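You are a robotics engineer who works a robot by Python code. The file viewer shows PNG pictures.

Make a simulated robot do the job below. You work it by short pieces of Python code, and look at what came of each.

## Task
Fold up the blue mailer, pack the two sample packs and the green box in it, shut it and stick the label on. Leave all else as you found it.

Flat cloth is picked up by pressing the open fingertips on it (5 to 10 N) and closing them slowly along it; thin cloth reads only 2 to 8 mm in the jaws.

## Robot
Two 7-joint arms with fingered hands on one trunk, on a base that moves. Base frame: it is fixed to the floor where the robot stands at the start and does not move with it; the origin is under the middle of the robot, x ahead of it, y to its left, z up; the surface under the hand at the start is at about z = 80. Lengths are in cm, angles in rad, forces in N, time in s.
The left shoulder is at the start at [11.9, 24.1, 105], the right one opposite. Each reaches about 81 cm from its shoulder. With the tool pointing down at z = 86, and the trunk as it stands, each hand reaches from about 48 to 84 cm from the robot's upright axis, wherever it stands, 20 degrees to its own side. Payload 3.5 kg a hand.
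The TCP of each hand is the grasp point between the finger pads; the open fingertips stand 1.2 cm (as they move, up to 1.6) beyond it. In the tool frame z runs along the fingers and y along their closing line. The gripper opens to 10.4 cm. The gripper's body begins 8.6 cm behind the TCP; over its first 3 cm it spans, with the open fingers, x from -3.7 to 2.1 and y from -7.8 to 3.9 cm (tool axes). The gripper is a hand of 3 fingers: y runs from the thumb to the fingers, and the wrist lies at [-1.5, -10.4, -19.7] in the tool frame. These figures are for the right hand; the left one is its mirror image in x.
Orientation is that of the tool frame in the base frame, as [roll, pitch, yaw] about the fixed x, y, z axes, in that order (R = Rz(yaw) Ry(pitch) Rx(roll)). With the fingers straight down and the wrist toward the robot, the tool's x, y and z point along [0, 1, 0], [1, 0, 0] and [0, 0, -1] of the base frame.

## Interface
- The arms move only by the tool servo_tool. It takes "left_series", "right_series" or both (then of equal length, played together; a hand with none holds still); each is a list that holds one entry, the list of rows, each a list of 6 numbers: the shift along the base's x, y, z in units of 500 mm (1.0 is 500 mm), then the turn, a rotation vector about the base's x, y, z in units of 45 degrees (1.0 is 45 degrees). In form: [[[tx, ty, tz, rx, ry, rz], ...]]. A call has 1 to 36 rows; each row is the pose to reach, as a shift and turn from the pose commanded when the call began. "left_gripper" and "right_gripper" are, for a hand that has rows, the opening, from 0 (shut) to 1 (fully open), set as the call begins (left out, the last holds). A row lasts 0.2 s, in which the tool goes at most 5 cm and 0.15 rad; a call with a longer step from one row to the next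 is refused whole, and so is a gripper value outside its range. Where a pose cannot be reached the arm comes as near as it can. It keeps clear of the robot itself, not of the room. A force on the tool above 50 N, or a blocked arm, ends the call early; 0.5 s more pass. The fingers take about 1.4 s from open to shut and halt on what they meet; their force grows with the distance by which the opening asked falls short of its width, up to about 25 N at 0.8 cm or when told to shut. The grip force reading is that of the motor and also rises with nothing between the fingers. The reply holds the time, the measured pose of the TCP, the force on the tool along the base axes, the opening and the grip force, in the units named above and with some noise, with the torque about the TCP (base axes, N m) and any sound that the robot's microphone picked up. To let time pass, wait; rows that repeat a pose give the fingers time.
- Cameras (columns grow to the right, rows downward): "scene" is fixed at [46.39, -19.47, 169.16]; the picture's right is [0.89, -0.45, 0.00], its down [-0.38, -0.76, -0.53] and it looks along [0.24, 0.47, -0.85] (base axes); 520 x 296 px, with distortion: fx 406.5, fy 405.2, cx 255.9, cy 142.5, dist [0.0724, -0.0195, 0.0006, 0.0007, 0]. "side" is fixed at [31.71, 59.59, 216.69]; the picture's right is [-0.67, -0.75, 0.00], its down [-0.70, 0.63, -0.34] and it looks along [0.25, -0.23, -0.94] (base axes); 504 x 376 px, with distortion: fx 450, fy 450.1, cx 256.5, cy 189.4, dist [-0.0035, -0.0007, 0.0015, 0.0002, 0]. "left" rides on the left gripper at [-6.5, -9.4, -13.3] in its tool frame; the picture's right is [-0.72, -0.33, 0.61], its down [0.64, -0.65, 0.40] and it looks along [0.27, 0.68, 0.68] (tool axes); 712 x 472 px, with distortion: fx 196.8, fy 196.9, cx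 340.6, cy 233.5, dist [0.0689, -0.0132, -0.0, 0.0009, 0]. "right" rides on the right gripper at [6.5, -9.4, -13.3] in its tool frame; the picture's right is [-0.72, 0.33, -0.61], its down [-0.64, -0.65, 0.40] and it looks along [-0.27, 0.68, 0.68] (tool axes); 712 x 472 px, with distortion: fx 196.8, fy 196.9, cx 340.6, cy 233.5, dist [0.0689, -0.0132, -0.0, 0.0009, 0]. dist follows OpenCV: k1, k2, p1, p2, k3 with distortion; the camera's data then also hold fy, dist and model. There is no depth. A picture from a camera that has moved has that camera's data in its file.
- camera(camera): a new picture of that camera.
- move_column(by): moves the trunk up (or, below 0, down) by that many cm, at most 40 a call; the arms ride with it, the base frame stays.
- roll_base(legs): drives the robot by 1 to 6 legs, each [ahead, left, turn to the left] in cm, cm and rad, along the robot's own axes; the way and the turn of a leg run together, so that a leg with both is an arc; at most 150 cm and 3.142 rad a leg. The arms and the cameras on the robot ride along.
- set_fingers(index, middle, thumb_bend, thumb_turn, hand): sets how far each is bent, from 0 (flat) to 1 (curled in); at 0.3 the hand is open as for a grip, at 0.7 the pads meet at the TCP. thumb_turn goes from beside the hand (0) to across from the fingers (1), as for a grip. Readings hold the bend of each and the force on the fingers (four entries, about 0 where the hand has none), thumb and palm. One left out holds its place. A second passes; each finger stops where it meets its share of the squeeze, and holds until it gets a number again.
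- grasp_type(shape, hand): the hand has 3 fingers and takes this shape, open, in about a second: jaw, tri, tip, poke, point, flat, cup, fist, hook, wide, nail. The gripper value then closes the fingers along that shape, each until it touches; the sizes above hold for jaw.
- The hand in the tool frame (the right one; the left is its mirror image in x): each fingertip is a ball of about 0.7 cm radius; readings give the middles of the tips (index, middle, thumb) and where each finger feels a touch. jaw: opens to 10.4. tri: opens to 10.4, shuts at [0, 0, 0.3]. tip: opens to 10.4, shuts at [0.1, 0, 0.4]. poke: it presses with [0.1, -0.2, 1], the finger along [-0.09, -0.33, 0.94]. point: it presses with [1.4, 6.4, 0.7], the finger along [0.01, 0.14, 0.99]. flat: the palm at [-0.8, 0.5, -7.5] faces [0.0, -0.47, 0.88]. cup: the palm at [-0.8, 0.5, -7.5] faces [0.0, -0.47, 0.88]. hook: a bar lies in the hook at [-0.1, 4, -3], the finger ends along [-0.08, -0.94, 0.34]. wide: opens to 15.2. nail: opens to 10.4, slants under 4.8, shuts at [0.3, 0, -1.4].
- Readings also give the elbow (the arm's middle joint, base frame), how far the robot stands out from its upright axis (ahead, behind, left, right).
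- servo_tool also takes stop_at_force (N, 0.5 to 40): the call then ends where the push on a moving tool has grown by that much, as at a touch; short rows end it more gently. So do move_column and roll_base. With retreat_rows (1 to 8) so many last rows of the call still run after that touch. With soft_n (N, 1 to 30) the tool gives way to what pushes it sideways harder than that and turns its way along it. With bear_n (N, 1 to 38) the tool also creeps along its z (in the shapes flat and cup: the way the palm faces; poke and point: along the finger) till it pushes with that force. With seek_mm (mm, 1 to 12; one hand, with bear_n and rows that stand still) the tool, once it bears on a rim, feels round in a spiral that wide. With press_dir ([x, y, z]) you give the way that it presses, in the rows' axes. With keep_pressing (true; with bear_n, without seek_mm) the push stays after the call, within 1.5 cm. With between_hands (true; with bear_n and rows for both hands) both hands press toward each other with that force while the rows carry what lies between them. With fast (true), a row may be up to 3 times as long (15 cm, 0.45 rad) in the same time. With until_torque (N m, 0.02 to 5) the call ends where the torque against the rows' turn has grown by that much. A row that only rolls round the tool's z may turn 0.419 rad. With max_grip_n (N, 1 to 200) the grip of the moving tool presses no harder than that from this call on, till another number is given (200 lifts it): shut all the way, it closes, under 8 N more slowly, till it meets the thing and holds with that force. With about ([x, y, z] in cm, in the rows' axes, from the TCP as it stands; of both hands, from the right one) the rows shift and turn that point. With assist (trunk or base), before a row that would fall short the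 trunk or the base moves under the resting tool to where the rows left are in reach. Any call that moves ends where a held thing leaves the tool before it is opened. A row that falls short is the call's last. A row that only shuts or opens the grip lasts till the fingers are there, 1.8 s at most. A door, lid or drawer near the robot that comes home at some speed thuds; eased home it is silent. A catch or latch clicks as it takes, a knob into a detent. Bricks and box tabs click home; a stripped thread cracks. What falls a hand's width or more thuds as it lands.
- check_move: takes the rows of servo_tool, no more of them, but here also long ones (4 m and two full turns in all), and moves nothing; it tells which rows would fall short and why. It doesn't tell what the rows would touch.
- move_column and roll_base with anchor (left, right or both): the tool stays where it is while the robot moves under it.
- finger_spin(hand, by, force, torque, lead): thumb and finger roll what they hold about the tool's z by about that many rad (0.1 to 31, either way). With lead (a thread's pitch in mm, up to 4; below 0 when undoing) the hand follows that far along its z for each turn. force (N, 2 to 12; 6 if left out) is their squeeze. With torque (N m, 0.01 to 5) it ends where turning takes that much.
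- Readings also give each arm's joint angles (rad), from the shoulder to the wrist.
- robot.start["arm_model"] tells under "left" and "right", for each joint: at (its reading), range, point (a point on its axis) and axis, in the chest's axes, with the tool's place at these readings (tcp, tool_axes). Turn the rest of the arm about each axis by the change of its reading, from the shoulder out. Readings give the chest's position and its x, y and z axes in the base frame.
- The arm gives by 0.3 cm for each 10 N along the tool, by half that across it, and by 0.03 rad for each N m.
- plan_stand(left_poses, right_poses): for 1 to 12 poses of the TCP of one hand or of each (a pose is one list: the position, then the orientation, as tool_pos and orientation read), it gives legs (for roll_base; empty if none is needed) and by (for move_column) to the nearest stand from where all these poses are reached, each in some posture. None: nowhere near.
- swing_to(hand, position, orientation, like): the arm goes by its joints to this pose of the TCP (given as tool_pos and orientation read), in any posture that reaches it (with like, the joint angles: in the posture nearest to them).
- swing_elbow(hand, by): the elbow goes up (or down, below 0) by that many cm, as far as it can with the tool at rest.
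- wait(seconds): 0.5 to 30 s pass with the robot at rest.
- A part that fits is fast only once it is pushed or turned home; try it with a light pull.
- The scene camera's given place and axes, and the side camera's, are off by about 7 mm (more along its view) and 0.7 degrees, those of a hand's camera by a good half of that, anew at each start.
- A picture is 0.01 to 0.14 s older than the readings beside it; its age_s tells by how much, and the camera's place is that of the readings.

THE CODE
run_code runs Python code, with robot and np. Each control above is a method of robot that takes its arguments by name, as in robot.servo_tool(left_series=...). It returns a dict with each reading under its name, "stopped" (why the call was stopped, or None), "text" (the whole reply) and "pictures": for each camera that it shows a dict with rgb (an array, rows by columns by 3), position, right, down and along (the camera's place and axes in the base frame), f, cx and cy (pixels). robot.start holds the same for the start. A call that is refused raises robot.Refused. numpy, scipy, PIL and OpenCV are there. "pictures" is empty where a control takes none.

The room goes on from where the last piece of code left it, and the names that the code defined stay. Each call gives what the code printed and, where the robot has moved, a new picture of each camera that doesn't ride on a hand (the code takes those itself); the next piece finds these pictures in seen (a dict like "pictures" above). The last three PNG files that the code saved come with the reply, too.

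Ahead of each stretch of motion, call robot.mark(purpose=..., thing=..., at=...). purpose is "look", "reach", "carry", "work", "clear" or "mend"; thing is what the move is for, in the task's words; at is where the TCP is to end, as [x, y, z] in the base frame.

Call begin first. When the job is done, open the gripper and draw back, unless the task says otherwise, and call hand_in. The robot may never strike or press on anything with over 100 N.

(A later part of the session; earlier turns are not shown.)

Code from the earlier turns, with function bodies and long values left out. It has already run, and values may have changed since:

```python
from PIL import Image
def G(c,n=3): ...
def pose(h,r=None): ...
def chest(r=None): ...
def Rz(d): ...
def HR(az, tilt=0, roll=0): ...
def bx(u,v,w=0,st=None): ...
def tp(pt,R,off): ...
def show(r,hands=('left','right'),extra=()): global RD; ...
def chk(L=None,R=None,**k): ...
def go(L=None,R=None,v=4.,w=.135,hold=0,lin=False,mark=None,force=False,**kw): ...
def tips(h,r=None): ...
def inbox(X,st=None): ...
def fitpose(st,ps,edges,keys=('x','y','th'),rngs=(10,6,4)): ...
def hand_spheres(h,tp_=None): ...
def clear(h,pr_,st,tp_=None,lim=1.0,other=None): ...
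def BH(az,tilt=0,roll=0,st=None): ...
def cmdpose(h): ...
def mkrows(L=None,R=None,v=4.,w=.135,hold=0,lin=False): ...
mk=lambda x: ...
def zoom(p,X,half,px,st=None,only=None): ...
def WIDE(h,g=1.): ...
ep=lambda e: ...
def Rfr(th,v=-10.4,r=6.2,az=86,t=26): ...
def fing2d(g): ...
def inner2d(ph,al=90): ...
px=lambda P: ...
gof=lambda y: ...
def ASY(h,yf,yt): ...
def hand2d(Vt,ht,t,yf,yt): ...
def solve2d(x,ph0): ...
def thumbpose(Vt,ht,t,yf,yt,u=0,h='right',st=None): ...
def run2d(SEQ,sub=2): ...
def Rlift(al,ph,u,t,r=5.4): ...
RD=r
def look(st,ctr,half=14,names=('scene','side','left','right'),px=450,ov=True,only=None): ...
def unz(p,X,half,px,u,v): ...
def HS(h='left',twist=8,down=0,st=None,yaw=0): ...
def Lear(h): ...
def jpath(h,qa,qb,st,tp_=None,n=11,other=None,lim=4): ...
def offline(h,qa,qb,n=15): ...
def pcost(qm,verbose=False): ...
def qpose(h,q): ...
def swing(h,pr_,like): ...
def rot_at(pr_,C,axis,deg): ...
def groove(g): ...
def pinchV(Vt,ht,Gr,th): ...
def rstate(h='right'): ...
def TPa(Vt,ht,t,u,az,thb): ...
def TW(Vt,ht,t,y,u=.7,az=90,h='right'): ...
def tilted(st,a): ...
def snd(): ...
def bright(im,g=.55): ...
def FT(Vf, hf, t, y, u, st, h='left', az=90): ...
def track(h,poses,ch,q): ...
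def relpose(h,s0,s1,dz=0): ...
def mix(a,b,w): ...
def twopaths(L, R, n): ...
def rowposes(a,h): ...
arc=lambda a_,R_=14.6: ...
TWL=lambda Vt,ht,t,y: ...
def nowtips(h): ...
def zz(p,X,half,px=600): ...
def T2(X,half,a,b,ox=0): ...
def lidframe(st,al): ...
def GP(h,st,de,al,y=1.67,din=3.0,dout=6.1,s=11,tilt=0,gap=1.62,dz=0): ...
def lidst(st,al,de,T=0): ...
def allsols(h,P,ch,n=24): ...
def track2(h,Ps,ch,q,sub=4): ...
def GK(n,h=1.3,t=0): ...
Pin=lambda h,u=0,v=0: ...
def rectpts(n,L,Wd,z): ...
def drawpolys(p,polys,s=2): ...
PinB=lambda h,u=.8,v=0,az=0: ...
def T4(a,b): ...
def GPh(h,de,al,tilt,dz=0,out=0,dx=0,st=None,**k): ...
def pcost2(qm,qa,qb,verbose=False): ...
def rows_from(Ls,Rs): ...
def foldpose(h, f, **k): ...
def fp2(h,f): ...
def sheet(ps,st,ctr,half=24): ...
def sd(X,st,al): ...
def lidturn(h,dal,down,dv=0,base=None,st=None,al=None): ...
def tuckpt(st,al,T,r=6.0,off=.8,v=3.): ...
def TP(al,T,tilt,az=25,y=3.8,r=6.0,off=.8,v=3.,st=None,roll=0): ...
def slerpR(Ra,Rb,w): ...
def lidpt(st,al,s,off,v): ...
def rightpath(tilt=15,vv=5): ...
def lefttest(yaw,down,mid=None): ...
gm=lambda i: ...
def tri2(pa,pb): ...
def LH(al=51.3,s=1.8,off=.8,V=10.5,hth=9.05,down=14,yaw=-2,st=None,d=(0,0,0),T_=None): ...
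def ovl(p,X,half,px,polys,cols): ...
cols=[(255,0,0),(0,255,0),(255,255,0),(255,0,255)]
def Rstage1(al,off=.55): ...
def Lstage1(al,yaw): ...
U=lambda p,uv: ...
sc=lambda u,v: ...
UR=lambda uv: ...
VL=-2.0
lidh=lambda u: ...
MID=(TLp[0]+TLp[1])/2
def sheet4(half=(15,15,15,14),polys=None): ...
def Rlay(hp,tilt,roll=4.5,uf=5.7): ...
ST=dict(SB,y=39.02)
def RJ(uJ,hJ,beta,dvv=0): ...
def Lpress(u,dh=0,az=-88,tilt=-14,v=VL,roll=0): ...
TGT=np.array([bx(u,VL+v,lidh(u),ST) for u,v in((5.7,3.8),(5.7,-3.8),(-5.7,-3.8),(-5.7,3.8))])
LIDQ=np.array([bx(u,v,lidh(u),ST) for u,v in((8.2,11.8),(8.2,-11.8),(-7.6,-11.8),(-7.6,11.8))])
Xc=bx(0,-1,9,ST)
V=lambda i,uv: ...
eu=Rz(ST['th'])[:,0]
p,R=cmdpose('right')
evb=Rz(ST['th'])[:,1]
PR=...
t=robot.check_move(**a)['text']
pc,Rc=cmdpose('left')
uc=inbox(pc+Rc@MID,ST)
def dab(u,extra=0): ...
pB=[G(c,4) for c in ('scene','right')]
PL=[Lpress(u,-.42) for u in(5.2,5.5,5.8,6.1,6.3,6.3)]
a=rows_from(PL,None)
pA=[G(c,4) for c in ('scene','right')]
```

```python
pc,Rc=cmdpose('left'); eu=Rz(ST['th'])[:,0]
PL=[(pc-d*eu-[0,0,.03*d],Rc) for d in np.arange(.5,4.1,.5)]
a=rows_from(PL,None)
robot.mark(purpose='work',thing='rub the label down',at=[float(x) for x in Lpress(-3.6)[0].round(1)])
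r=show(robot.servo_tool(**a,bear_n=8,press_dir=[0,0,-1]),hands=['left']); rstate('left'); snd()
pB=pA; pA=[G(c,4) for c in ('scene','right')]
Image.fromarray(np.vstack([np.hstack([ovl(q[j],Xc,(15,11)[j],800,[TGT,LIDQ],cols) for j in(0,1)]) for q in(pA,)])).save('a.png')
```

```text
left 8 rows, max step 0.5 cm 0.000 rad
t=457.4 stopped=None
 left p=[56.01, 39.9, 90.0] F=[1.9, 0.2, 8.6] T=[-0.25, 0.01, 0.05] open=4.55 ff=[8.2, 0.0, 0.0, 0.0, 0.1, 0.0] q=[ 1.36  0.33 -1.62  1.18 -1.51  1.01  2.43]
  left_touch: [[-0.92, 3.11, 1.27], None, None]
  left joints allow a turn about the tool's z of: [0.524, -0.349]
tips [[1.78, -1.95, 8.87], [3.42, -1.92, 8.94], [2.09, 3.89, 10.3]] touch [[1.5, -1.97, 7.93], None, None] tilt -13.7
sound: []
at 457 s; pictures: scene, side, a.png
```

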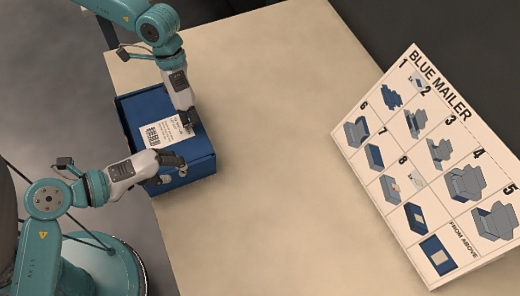

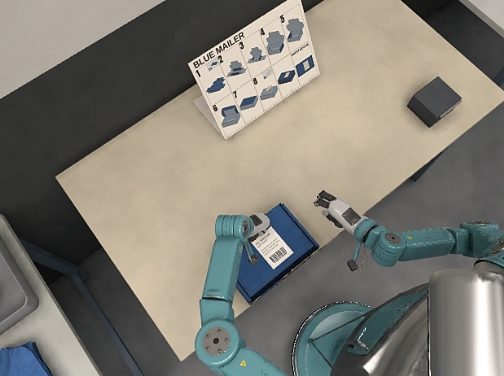

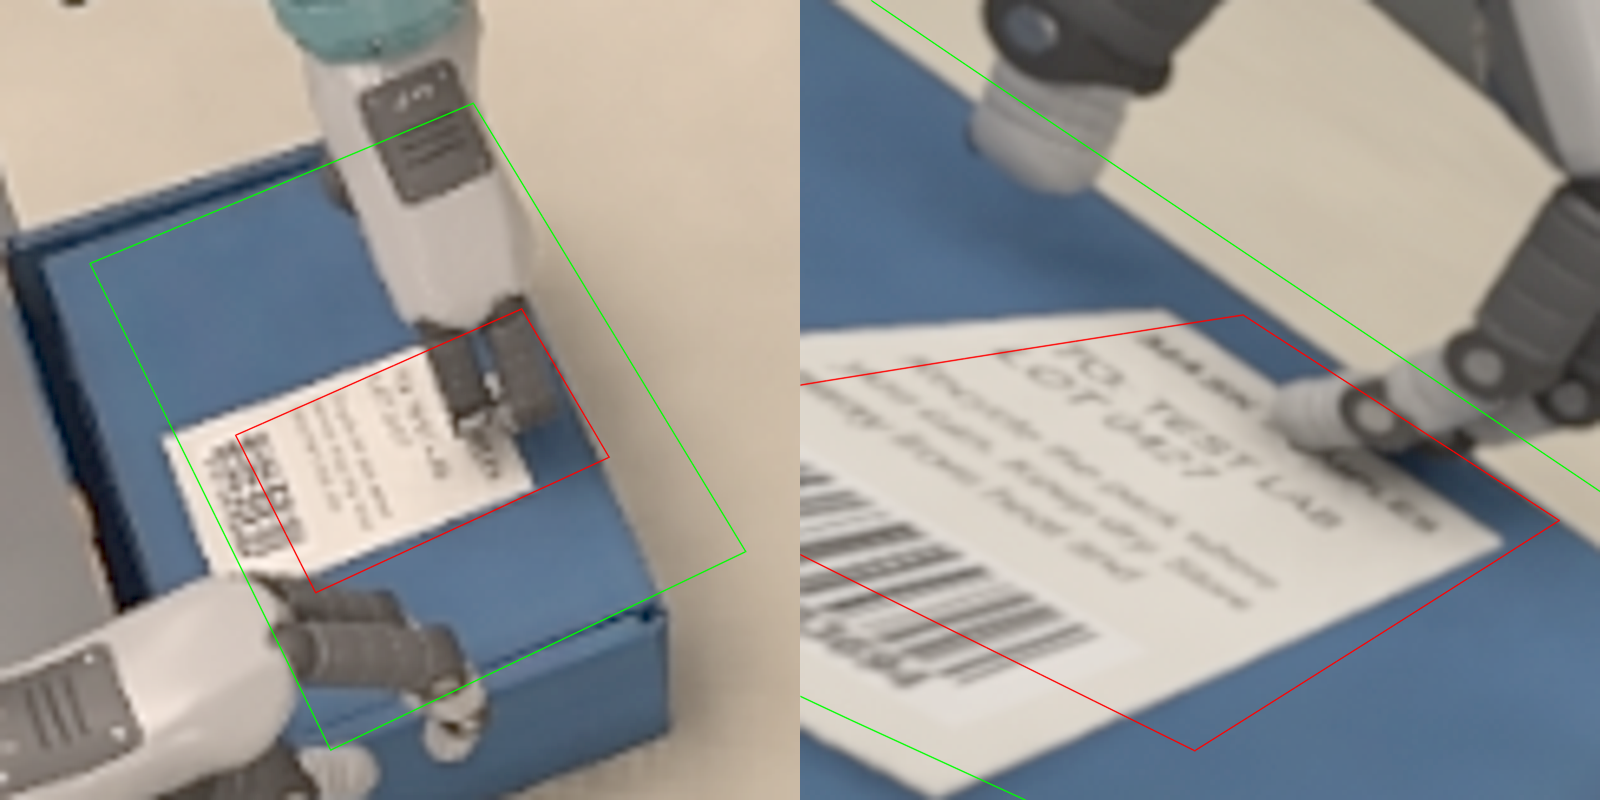

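```python
ps=[G(c,4) for c in ('scene','side','left','right')]
s5=dict(ST,x=50.3,y=38.6,th=-2.)
s5=fitpose(dict(s5,z=80.2),ps,[('B',2),('SR',0),('SR',2),('SR',3),('SL',3),('SL',1),('SR',1),('F',2)],keys=('x','y','th'),rngs=(12,8,5,4)); s5['z']=80.1
def outl(st,uc=.5): return [np.array([bx(uc+u,VL+v,lidh(u),st) for u,v in((5.7,3.8),(5.7,-3.8),(-5.7,-3.8),(-5.7,3.8))]),np.array([bx(u,v,lidh(u),st) for u,v in((8.2,11.8),(8.2,-11.8),(-7.6,-11.8),(-7.6,11.8))]),np.array([bx(u,v,0,st) for u,v in((8.2,12.9),(8.2,-12.9),(-8.2,-12.9),(-8.2,12.9))])]
Xc=bx(0,-1,7,s5); sheet4((17,17,14,13),outl(s5))
for v in(12.9,-12.9):
    X=bx(-8.2,v,0,s5); print('front corner past table edge by',round(44.55+(X[1]-77.15)*.061-X[0],1))
rstate('left'); print([inbox(t,s5).round(2) for t in tips('left')])
```

```text
n [32, 15, 18, 23] med 0.65 {'x': 50.8, 'y': 39.4, 'z': 80.2, 'th': -2.96, 'F': 86.0, 'B': 89.5, 'LID': 91.80000000000001, 'DL': 88, 'BL': 90, 'FL': 90, 'SL': 90, 'PL': 90, 'IL': 90, 'BR': 90, 'FR': 90, 'SR': 90, 'PR': 90, 'IR': 90, 'DR': 88, 'T': 86}
front corner past table edge by -0.2
front corner past table edge by -0.5
tips [[1.78, -1.95, 8.87], [3.42, -1.92, 8.94], [2.09, 3.89, 10.3]] touch [[1.5, -1.97, 7.93], None, None] tilt -13.7
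[array([ 4.91, -2.  ,  8.87]), array([ 6.54, -1.81,  8.94]), array([ 4.66,  3.84, 10.3 ])]
at 457 s; pictures: a.png
```

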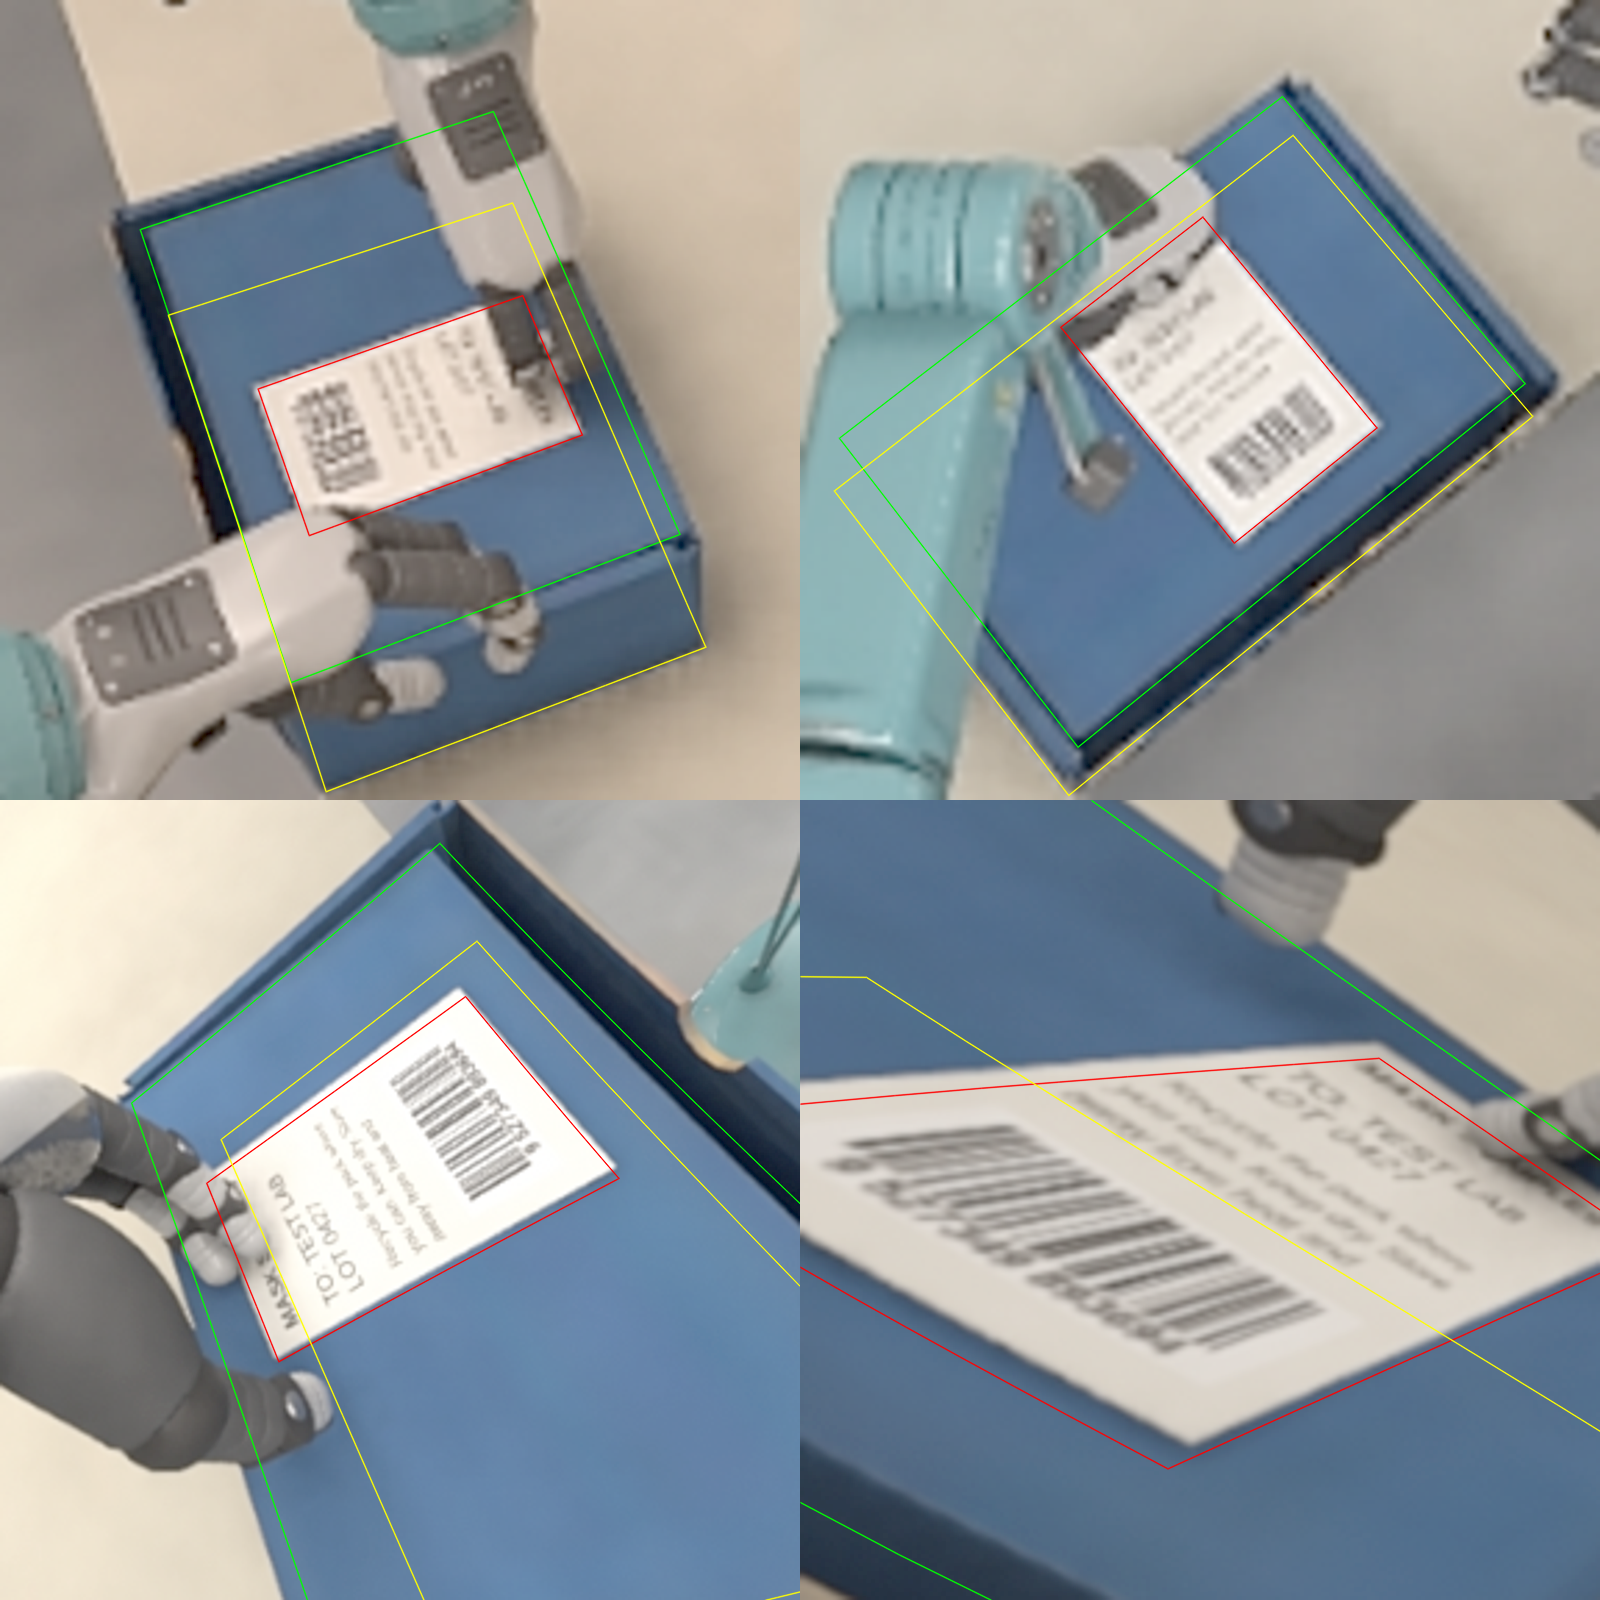

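```python
ST=dict(s5); TRc=WIDE('right',gof(1.0)); MR=(TRc[0]+TRc[1])/2
def Rpush(u,h=4.2,tilt=64,v=-1.8,az=1): return tp(bx(u,v,h,ST),BH(az,tilt,0,ST),MR)
pr0,Rr0=cmdpose('right')
for tilt in(50,62,72):
    Pre=Rpush(-10.3,tilt=tilt)
    Rw=[(np.array([42.5,24,93.5]),slerpR(Rr0,Pre[1],.6)),(Pre[0]+[-.8,-5.5,2.5],slerpR(Rr0,Pre[1],.95)),Pre]
    print(tilt,end=' '); chk(R=Rw+[Rpush(.3,tilt=tilt)])
    print(track2('right',[pose('right')]+Rw+[Rpush(.3,tilt=tilt)],chest(),np.array(RD['right_joint angles']))[0])
    a=mkrows(R=Rw,v=3.)
    print([{k:v for k,v in clear('right',P,dict(ST,z=80.3),TRc,lim=1.8,other=pose('left')).items() if 'table' not in k} for P in rowposes(a,'right')])
    P=Rpush(.3,tilt=tilt); nm,C,rr=hand_spheres('right',TRc); X=P[0]+C@P[1].T; m=X[:,0]+rr>41.5
    print('   lowest over table',(X[m,2]-rr[m]).min().round(1),{k:v for k,v in clear('right',P,dict(ST,x=ST['x']+9.4),TRc,lim=1.5,other=pose('left')).items() if 'table' not in k})
```

```text
50 12 rows: every row is in reach
right fingertips at the last pose, as now bent (base frame): [[51.5, 38.4, 84.8], [51.5, 36.7, 84.8], [49.1, 37.9, 82.3]]
['0.22(j4)', '0.24(j4)', '0.45(j4)', '0.39(j2)', '0.36(j2)']
[{}, {}, {}, {}, {}, {'F:index': 1.4, 'F:middle': 1.4, 'F:thumb': 1.5, 'FR:middle': 1.5, 'FR:thumb': 1.7, 'SR:middle': 1.7, 'PR:middle': 1.7}, {'F:index': 0.9, 'F:middle': 0.9, 'FR:middle': 1.7}, {'F:index': 1.3, 'F:middle': 1.3}, {'F:index': 1.4, 'F:middle': 1.3}, {'F:index': 1.3, 'F:middle': 1.1}, {'F:index': 1.0, 'F:middle': 0.9, 'T:index': 1.7, 'T:middle': 1.7}]
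   lowest over table 82.0 {'F:index': -0.2, 'F:middle': -0.3, 'F:thumb': 1.3, 'LID:index': 1.3, 'LID:middle': 0.9, 'T:index': 0.5, 'T:middle': 0.5}
62 12 rows: every row is in reach
right fingertips at the last pose, as now bent (base frame): [[51.4, 38.4, 84.9], [51.3, 36.7, 84.9], [49.6, 37.9, 81.9]]
['0.22(j4)', '0.25(j4)', '0.54(j2)', '0.33(j2)', '0.28(j2)']
[{}, {}, {}, {}, {'F:thumb': 1.6, 'FR:thumb': 1.7}, {'F:index': 1.4, 'F:middle': 1.4, 'F:thumb': 1.2, 'FR:middle': 1.6, 'FR:thumb': 1.4, 'SR:middle': 1.7, 'PR:middle': 1.8}, {'F:index': 0.9, 'F:middle': 0.9, 'FR:middle': 1.7}, {'F:index': 1.3, 'F:middle': 1.3}, {'F:index': 1.4, 'F:middle': 1.4}, {'F:index': 1.2, 'F:middle': 1.2}, {'F:index': 1.0, 'F:middle': 1.0, 'T:index': 1.7, 'T:middle': 1.7}]
   lowest over table 81.8 {'F:index': -0.2, 'F:middle': -0.2, 'F:thumb': 1.0, 'LID:middle': 1.4, 'T:index': 0.5, 'T:middle': 0.5, 'T:thumb': 1.5}
72 13 rows: right hand would fall short: row 9, 10, 11, 12, 13 (row 9: the arm would meet the robot's body; short by 2.2 cm and 0.017 rad; the last pose is in reach with the trunk moved by -10.0 cm; with assist the robot looks for a place from which the rows are in reach)
right fingertips at the last pose, as now bent (base frame): [[51.3, 38.4, 84.9], [51.2, 36.7, 84.9], [50.0, 37.8, 81.7]]
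['0.22(j4)', '0.26(j4)', '0.50(j2)', '0.23(j2)', '0.03(j2)']
[{}, {}, {}, {}, {}, {'F:thumb': 1.1, 'FR:thumb': 1.2, 'SR:thumb': 1.5, 'PR:thumb': 1.6, 'IR:thumb': 1.8}, {'F:index': 1.3, 'F:middle': 1.2, 'F:thumb': 1.1, 'FR:middle': 1.4, 'FR:thumb': 1.5, 'SR:middle': 1.7, 'PR:middle': 1.7, 'IR:middle': 1.8}, {'F:index': 0.9, 'F:middle': 0.9}, {'F:index': 1.3, 'F:middle': 1.3}, {'F:index': 1.4, 'F:middle': 1.4}, {'F:index': 1.2, 'F:middle': 1.2}, {'F:index': 1.0, 'F:middle': 1.0, 'T:index': 1.7, 'T:middle': 1.7}]
   lowest over table 81.6 {'F:index': -0.2, 'F:middle': -0.2, 'F:thumb': 0.6, 'T:index': 0.5, 'T:middle': 0.5, 'T:thumb': 1.1}
at 457 s; pictures: scene, side
```

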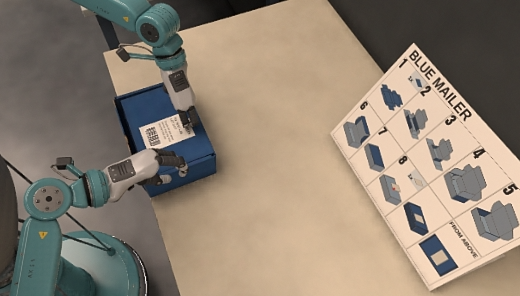

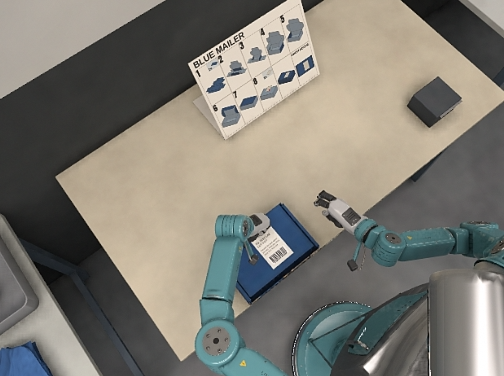

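```python
Pre=Rpush(-10.2,tilt=58)
Rw=[(np.array([42.2,23.3,94.]),slerpR(Rr0,Pre[1],.65)),(Pre[0]+[-1.5,-6,3],slerpR(Rr0,Pre[1],.97)),Pre]
a=mkrows(R=Rw,v=3.)
print([min([v for k,v in clear('right',P,dict(ST,z=80.3),WIDE('right',gof(1.3)),lim=5).items() if 'table' not in k] or [9]) for P in rowposes(a,'right')])
r=go(R=Rw,v=3.,right_gripper=gof(1.0),mark=('mend','mailer, to push it back from the table edge',Rpush(.3,tilt=58)[0]))
print(RD['left_contact_force'],RD['left_finger forces'])
```

```text
[9, 9, 9, 3.8, 2.3, 2.1, 1.5, 1.7, 1.6, 1.1, 0.7]
t=460.5 stopped=None
 right p=[39.68, 38.35, 83.55] F=[0.1, 0.5, 0.1] T=[-0.02, 0.0, 0.01] open=0.70 ff=[0.0, 0.1, 0.0, 0.0, 0.0, 0.1] q=[ 0.17 -0.03 -1.42  1.19 -1.61 -1.46  1.93]
  left_touch: [[-0.95, 3.09, 1.21], None, None]
  right joints allow a turn about the tool's z of: [0.0, -4.014]
[2.2, 0.4, 9.5] [9.5, 0.1, 0.0, 0.1, 0.0, 0.1]
at 461 s; pictures: scene, side
```

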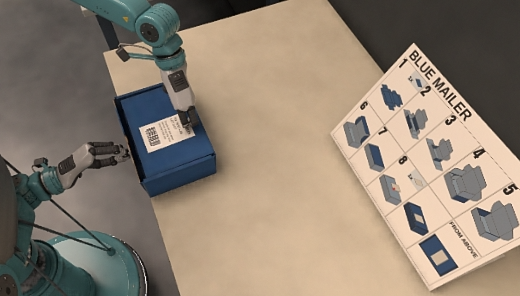

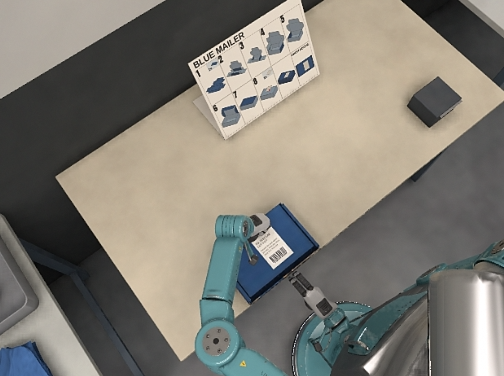

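```python
robot.mark(purpose='work',thing='rub the label down while sliding the mailer back from the edge',at=[float(x) for x in Rpush(.3,tilt=58)[0].round(1)])
r=robot.servo_tool(left_series=[[[0]*6]],bear_n=8,press_dir=[0,0,-1],keep_pressing=True); show(r,['left'])
PR=[Rpush(u,tilt=58) for u in np.arange(-9.7,-4.1,.5)]
a=rows_from(None,PR); t=robot.check_move(**a)['text']; assert 'short' not in t
r=show(robot.servo_tool(**a,stop_at_force=14)); snd()
ps=[G(c,4) for c in ('scene','side','left','right')]
EC=[('B',2),('SR',0),('SR',2),('SR',3),('SL',3),('SL',1),('SR',1),('F',2)]
s6=fitpose(dict(ST,x=ST['x']+4.2,z=80.2,F=89),ps,EC,keys=('x','y','th'),rngs=(12,8,5,4)); s6['z']=80.1
Xc=bx(0,-1,7,s6); sheet4((17,17,14,13),outl(s6)); print([inbox(t,s6).round(2) for t in tips('left')],[inbox(t,s6).round(2) for t in tips('right')])
```

```text
t=461.0 stopped=None
 left p=[55.92, 39.95, 89.9] F=[1.7, 1.3, 7.3] T=[-0.21, 0.02, 0.06] open=4.61 ff=[7.6, 0.0, 0.1, 0.1, 0.0, 0.1] q=[ 1.36  0.33 -1.62  1.18 -1.51  1.02  2.43]
  left_still pressing with: 8
  left_touch: [[-0.88, 3.29, 1.25], None, None]
  left joints allow a turn about the tool's z of: [0.524, -0.349]
right 12 rows, max step 0.5 cm 0.003 rad
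t=463.9 stopped=None
 left p=[55.82, 39.88, 89.74] F=[2.2, -0.7, 7.9] T=[-0.24, 0.01, 0.03] open=4.56 ff=[6.2, 0.0, 0.0, 0.0, 0.1, 0.1] q=[ 1.36  0.33 -1.62  1.18 -1.51  1.01  2.42]
 right p=[45.28, 38.11, 83.71] F=[-3.5, 0.7, 0.5] T=[-0.01, -0.03, 0.0] open=0.56 ff=[1.6, 2.4, 0.0, 0.0, 0.0, 0.0] q=[ 0.34 -0.04 -1.48  1.12 -1.44 -1.45  1.97]
  left_still pressing with: 8
  left_touch: [[-0.83, 3.2, 1.21], None, None]
  right_touch: [[0.47, 1.11, 1.23], [-1.13, 2.91, 0.04], None]
  right joints allow a turn about the tool's z of: [0.0, -4.189]
sound: []
n [38, 22, 14, 3] med 0.57 {'x': 55.5, 'y': 39.01, 'z': 80.2, 'th': -2.88, 'F': 89, 'B': 89.5, 'LID': 91.80000000000001, 'DL': 88, 'BL': 90, 'FL': 90, 'SL': 90, 'PL': 90, 'IL': 90, 'BR': 90, 'FR': 90, 'SR': 90, 'PR': 90, 'IR': 90, 'DR': 88, 'T': 86}
[array([ 0.02, -1.98,  8.53]), array([ 1.67, -1.69,  8.72]), array([-0.21,  3.96, 10.04])] [array([-9.18, -0.8 ,  4.17]), array([-9.23, -2.51,  4.42]), array([-10.46,  -1.48,   2.51])]
at 464 s; pictures: scene, side, a.png
```

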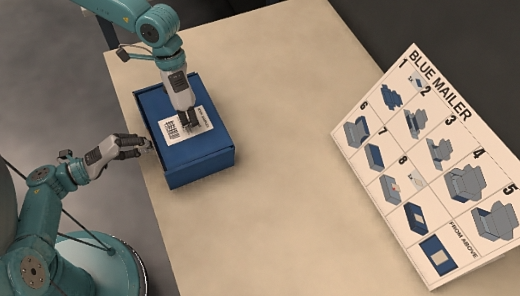

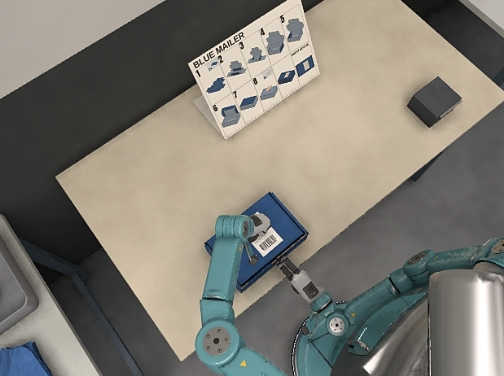

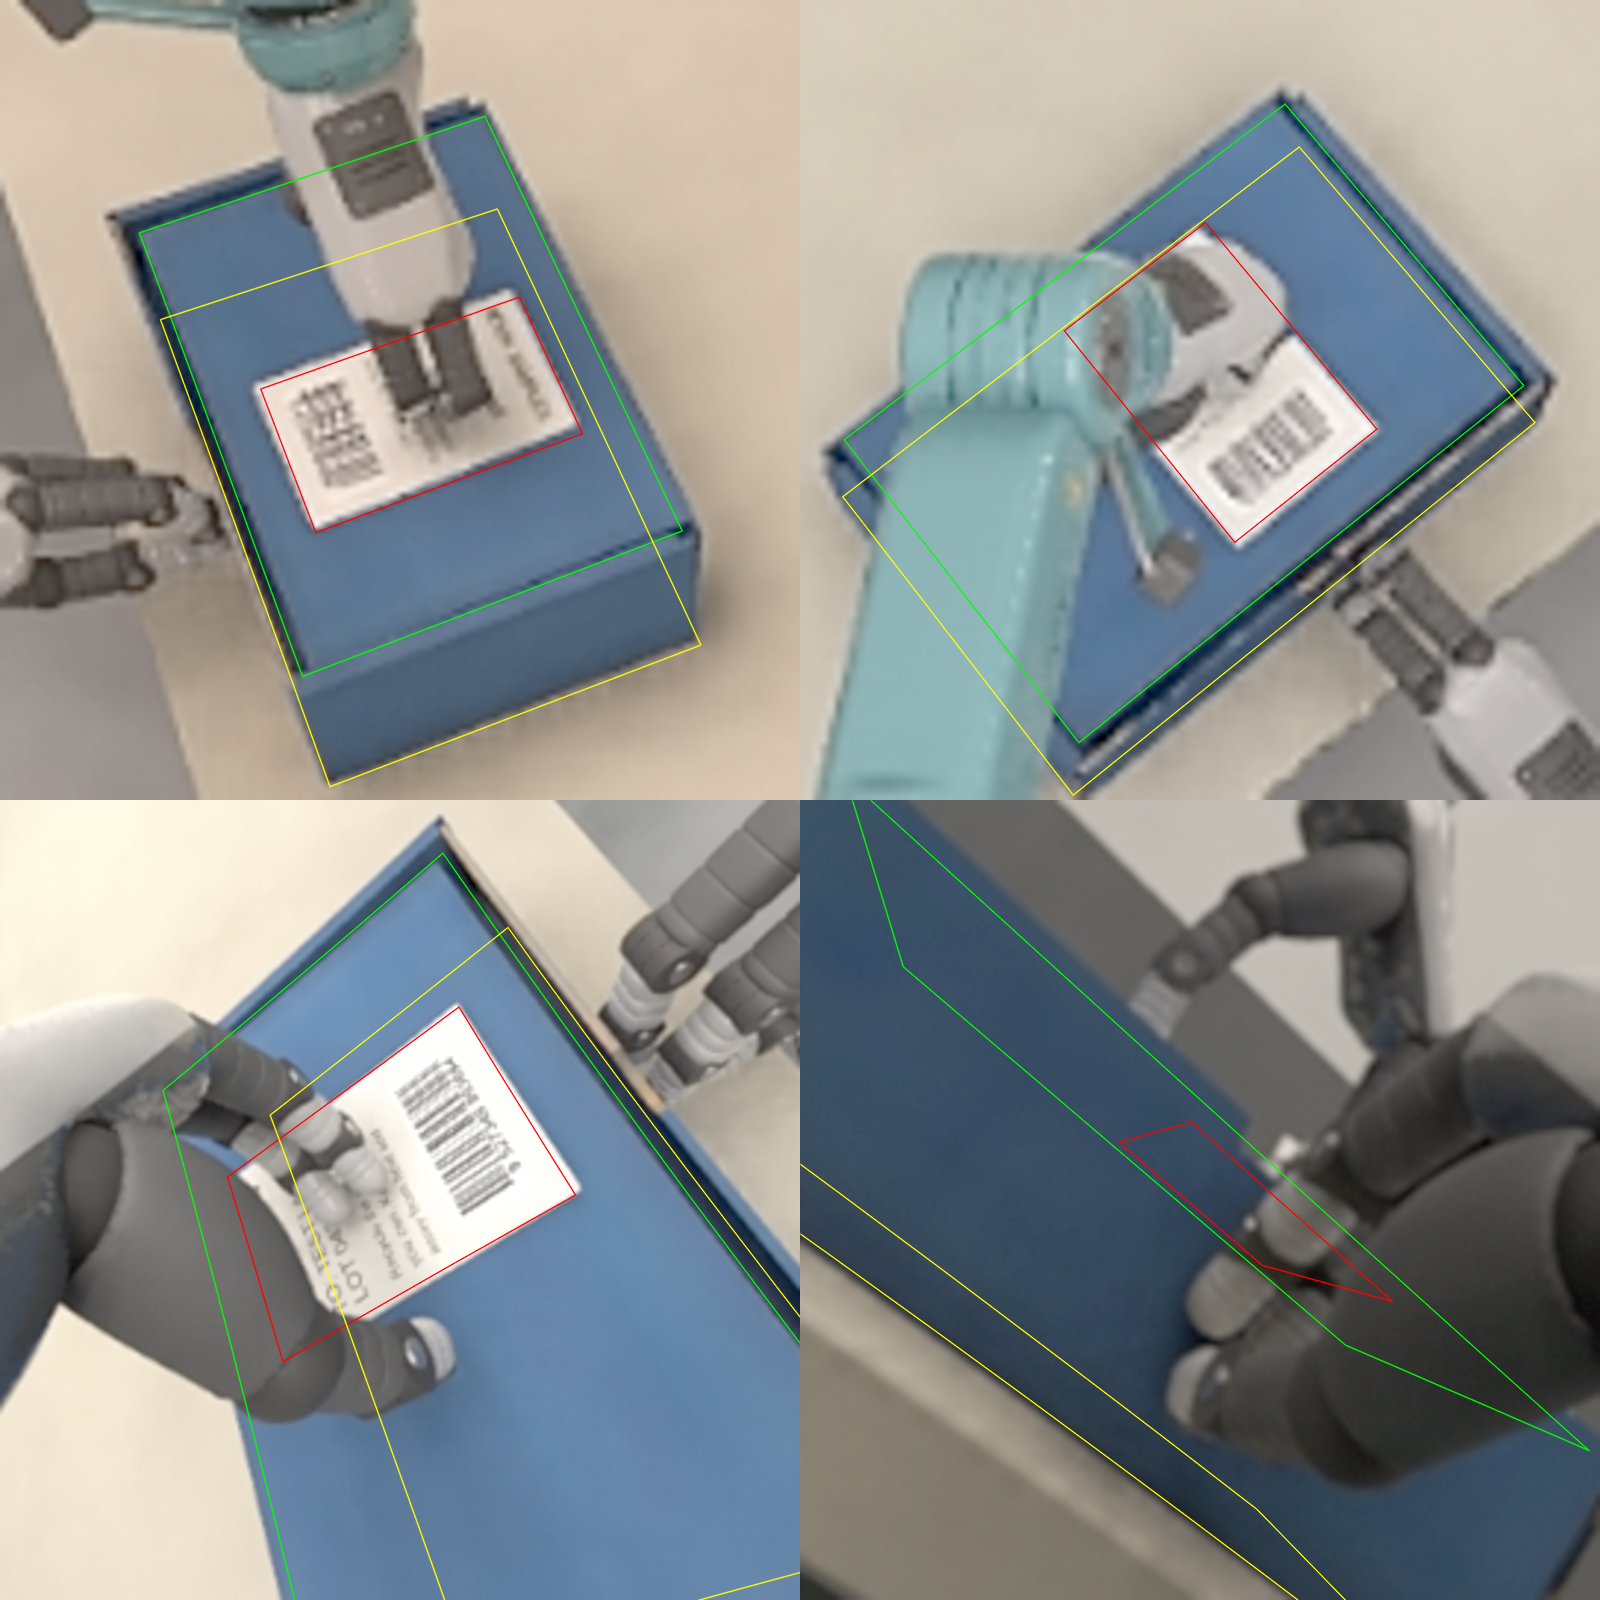

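```python
PR=[Rpush(u,tilt=58) for u in list(np.arange(-3.7,.01,.46))+[.1,.1,.1]]
a=rows_from(None,PR); t=robot.check_move(**a)['text']; assert 'short' not in t
r=show(robot.servo_tool(**a,stop_at_force=14)); snd()
ps=[G(c,4) for c in ('scene','side','left','right')]
s7=fitpose(dict(s6,x=s6['x']+4.3,y=s6['y']-.2,z=80.2),ps,EC,keys=('x','y','th'),rngs=(12,8,5,4)); s7['z']=80.1
Xc=bx(0,-1,7,s7); sheet4((17,17,14,13),outl(s7)); print([inbox(t,s7).round(2) for t in tips('left')],[inbox(t,s7).round(2) for t in tips('right')])
```

```text
right 12 rows, max step 0.6 cm 0.002 rad
t=466.9 stopped=None
 left p=[55.79, 39.91, 89.59] F=[1.1, -0.4, 7.9] T=[-0.22, 0.02, 0.02] open=4.58 ff=[7.8, 0.1, 0.0, 0.1, 0.0, 0.0] q=[ 1.35  0.33 -1.62  1.18 -1.51  1.01  2.42]
 right p=[49.75, 37.99, 83.7] F=[-3.7, 0.4, 0.6] T=[0.0, -0.07, -0.01] open=0.66 ff=[1.7, 2.0, 0.0, 0.0, 0.0, 0.1] q=[ 0.41 -0.06 -1.43  1.02 -1.41 -1.37  2.02]
  left_mean force: [1.42, -0.03, 7.98]
  left_still pressing with: 8
  left_touch: [[-0.73, 3.23, 1.16], None, None]
  right_mean force: [-4.35, 0.18, 0.24]
  right_touch: [[0.71, 1.27, 1.21], [-1.03, 2.98, 0.14], None]
  right joints allow a turn about the tool's z of: [0.0, -4.014]
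sound: []
n [36, 28, 14, 7] med 0.77 {'x': 60.2, 'y': 38.93, 'z': 80.2, 'th': -4.59, 'F': 89, 'B': 89.5, 'LID': 91.80000000000001, 'DL': 88, 'BL': 90, 'FL': 90, 'SL': 90, 'PL': 90, 'IL': 90, 'BR': 90, 'FR': 90, 'SR': 90, 'PR': 90, 'IR': 90, 'DR': 88, 'T': 86}
[array([-4.65, -2.25,  8.38]), array([-3.  , -1.91,  8.57]), array([-5.05,  3.68,  9.89])] [array([-9.41, -1.13,  4.28]), array([-9.38, -2.84,  4.41]), array([-10.64,  -1.85,   2.5 ])]
at 467 s; pictures: scene, side, a.png
```

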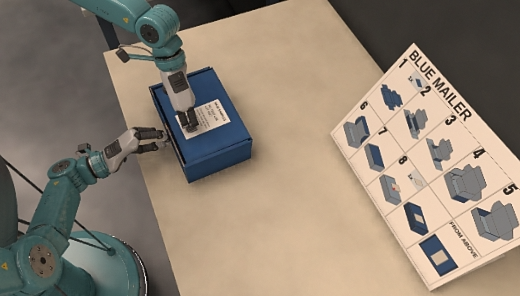

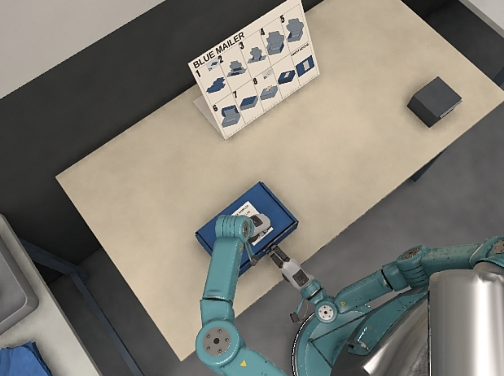

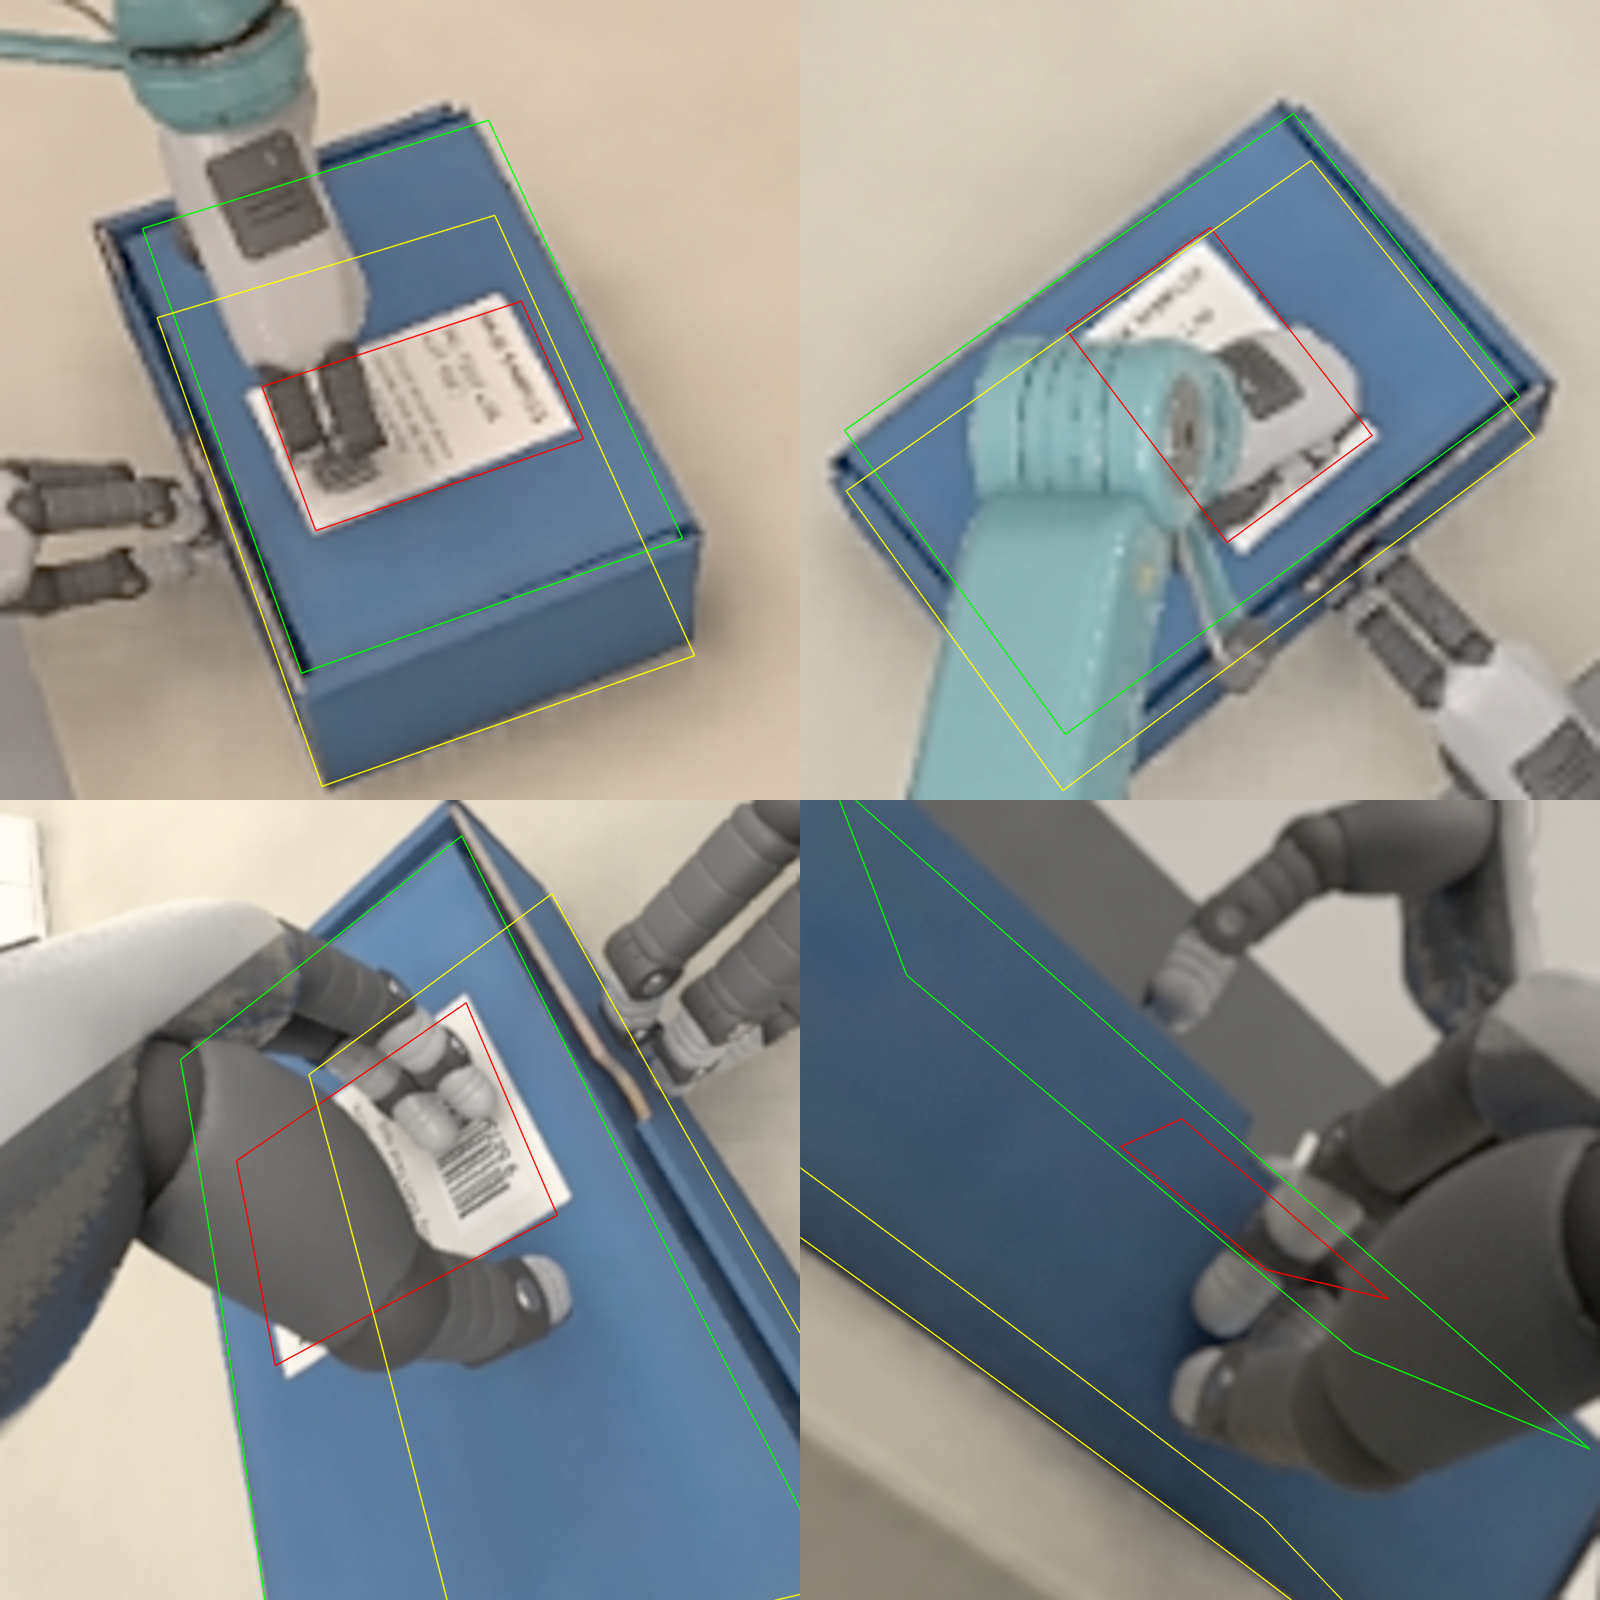

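```python
ST=dict(s7,x=59.9,y=38.85,th=-3.0)
pr0,Rr0=cmdpose('right'); pl0,Rl0=cmdpose('left')
PR=[(pr0+d,Rr0) for d in np.array([[-.8,0,0],[-2,-.2,.4],[-3.2,-1,1.5],[-4.2,-2.6,3.2]])]
PL=[(pl0+d,Rl0) for d in np.array([[0,0,0],[0,0,.6],[0,.2,2.2],[-.2,1,4.2]])]
EndR=(np.array([45.,17,99.]),HR(0,50)); EndL=(np.array([54.,57,103.]),Rl0)
a=rows_from(PL,PR); t=robot.check_move(**a)['text']; assert 'short' not in t,t
assert chk(L=PL+[EndL],R=PR+[EndR])
robot.mark(purpose='clear',thing='mailer',at=[float(x) for x in EndR[0]])
r=show(robot.servo_tool(**a)); 
r=go(L=[EndL],R=[EndR],left_gripper=.7,right_gripper=.7); snd()
ps=[G(c,8) for c in ('scene','side','left','right')]
Xc=bx(0,-1,7,ST); hv=(17,17,16,16)
Image.fromarray(np.vstack([np.hstack([gm(zoom(ps[j],Xc,hv[j],800)) for j in(i,i+1)]) for i in(0,2)])).save('a.png')
```

```text
left 4 rows, max step 2.2 cm 0.000 rad
right 4 rows, max step 2.5 cm 0.000 rad
10 rows: every row is in reach
left fingertips at the last pose, as now bent (base frame): [[53.6, 54.2, 101.9], [55.2, 54.4, 102.0], [53.7, 60.1, 103.5]]
right fingertips at the last pose, as now bent (base frame): [[46.0, 17.6, 99.6], [46.0, 15.9, 99.6], [44.5, 17.0, 98.0]]
t=468.1 stopped=None
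 left p=[55.64, 40.95, 93.38] F=[-0.2, 0.0, -0.5] T=[0.0, -0.01, -0.02] open=4.60 ff=[0.1, 0.0, 0.1, 0.1, 0.1, 0.0] q=[ 1.42  0.39 -1.6   1.28 -1.5   1.07  2.48]
 right p=[45.71, 35.28, 86.86] F=[-0.3, 0.2, -0.4] T=[-0.01, 0.0, -0.01] open=0.71 ff=[0.1, 0.0, 0.0, 0.1, 0.1, 0.0] q=[ 0.35  0.11 -1.47  1.4  -1.4  -1.45  1.83]
  left joints allow a turn about the tool's z of: [0.698, -0.349]
  right joints allow a turn about the tool's z of: [0.349, -4.712]
t=470.1 stopped=None
 left p=[53.8, 57.08, 102.86] F=[-0.9, 0.3, 0.4] T=[0.0, 0.02, 0.0] open=10.54 ff=[0.0, 0.0, 0.1, 0.1, 0.1, 0.1] q=[ 1.55  0.84 -1.5   1.53 -1.34  1.29  2.29]
 right p=[44.98, 16.89, 99.11] F=[1.1, -0.5, 0.5] T=[0.01, -0.03, 0.01] open=10.71 ff=[0.0, 0.0, 0.0, 0.0, 0.1, 0.0] q=[ 0.35  0.85 -1.29  2.34 -1.04 -1.37  1.56]
  left joints allow a turn about the tool's z of: [5.411, -0.524]
  right joints allow a turn about the tool's z of: [1.92, -5.061]
sound: []
at 470 s; pictures: scene, side, a.png
```

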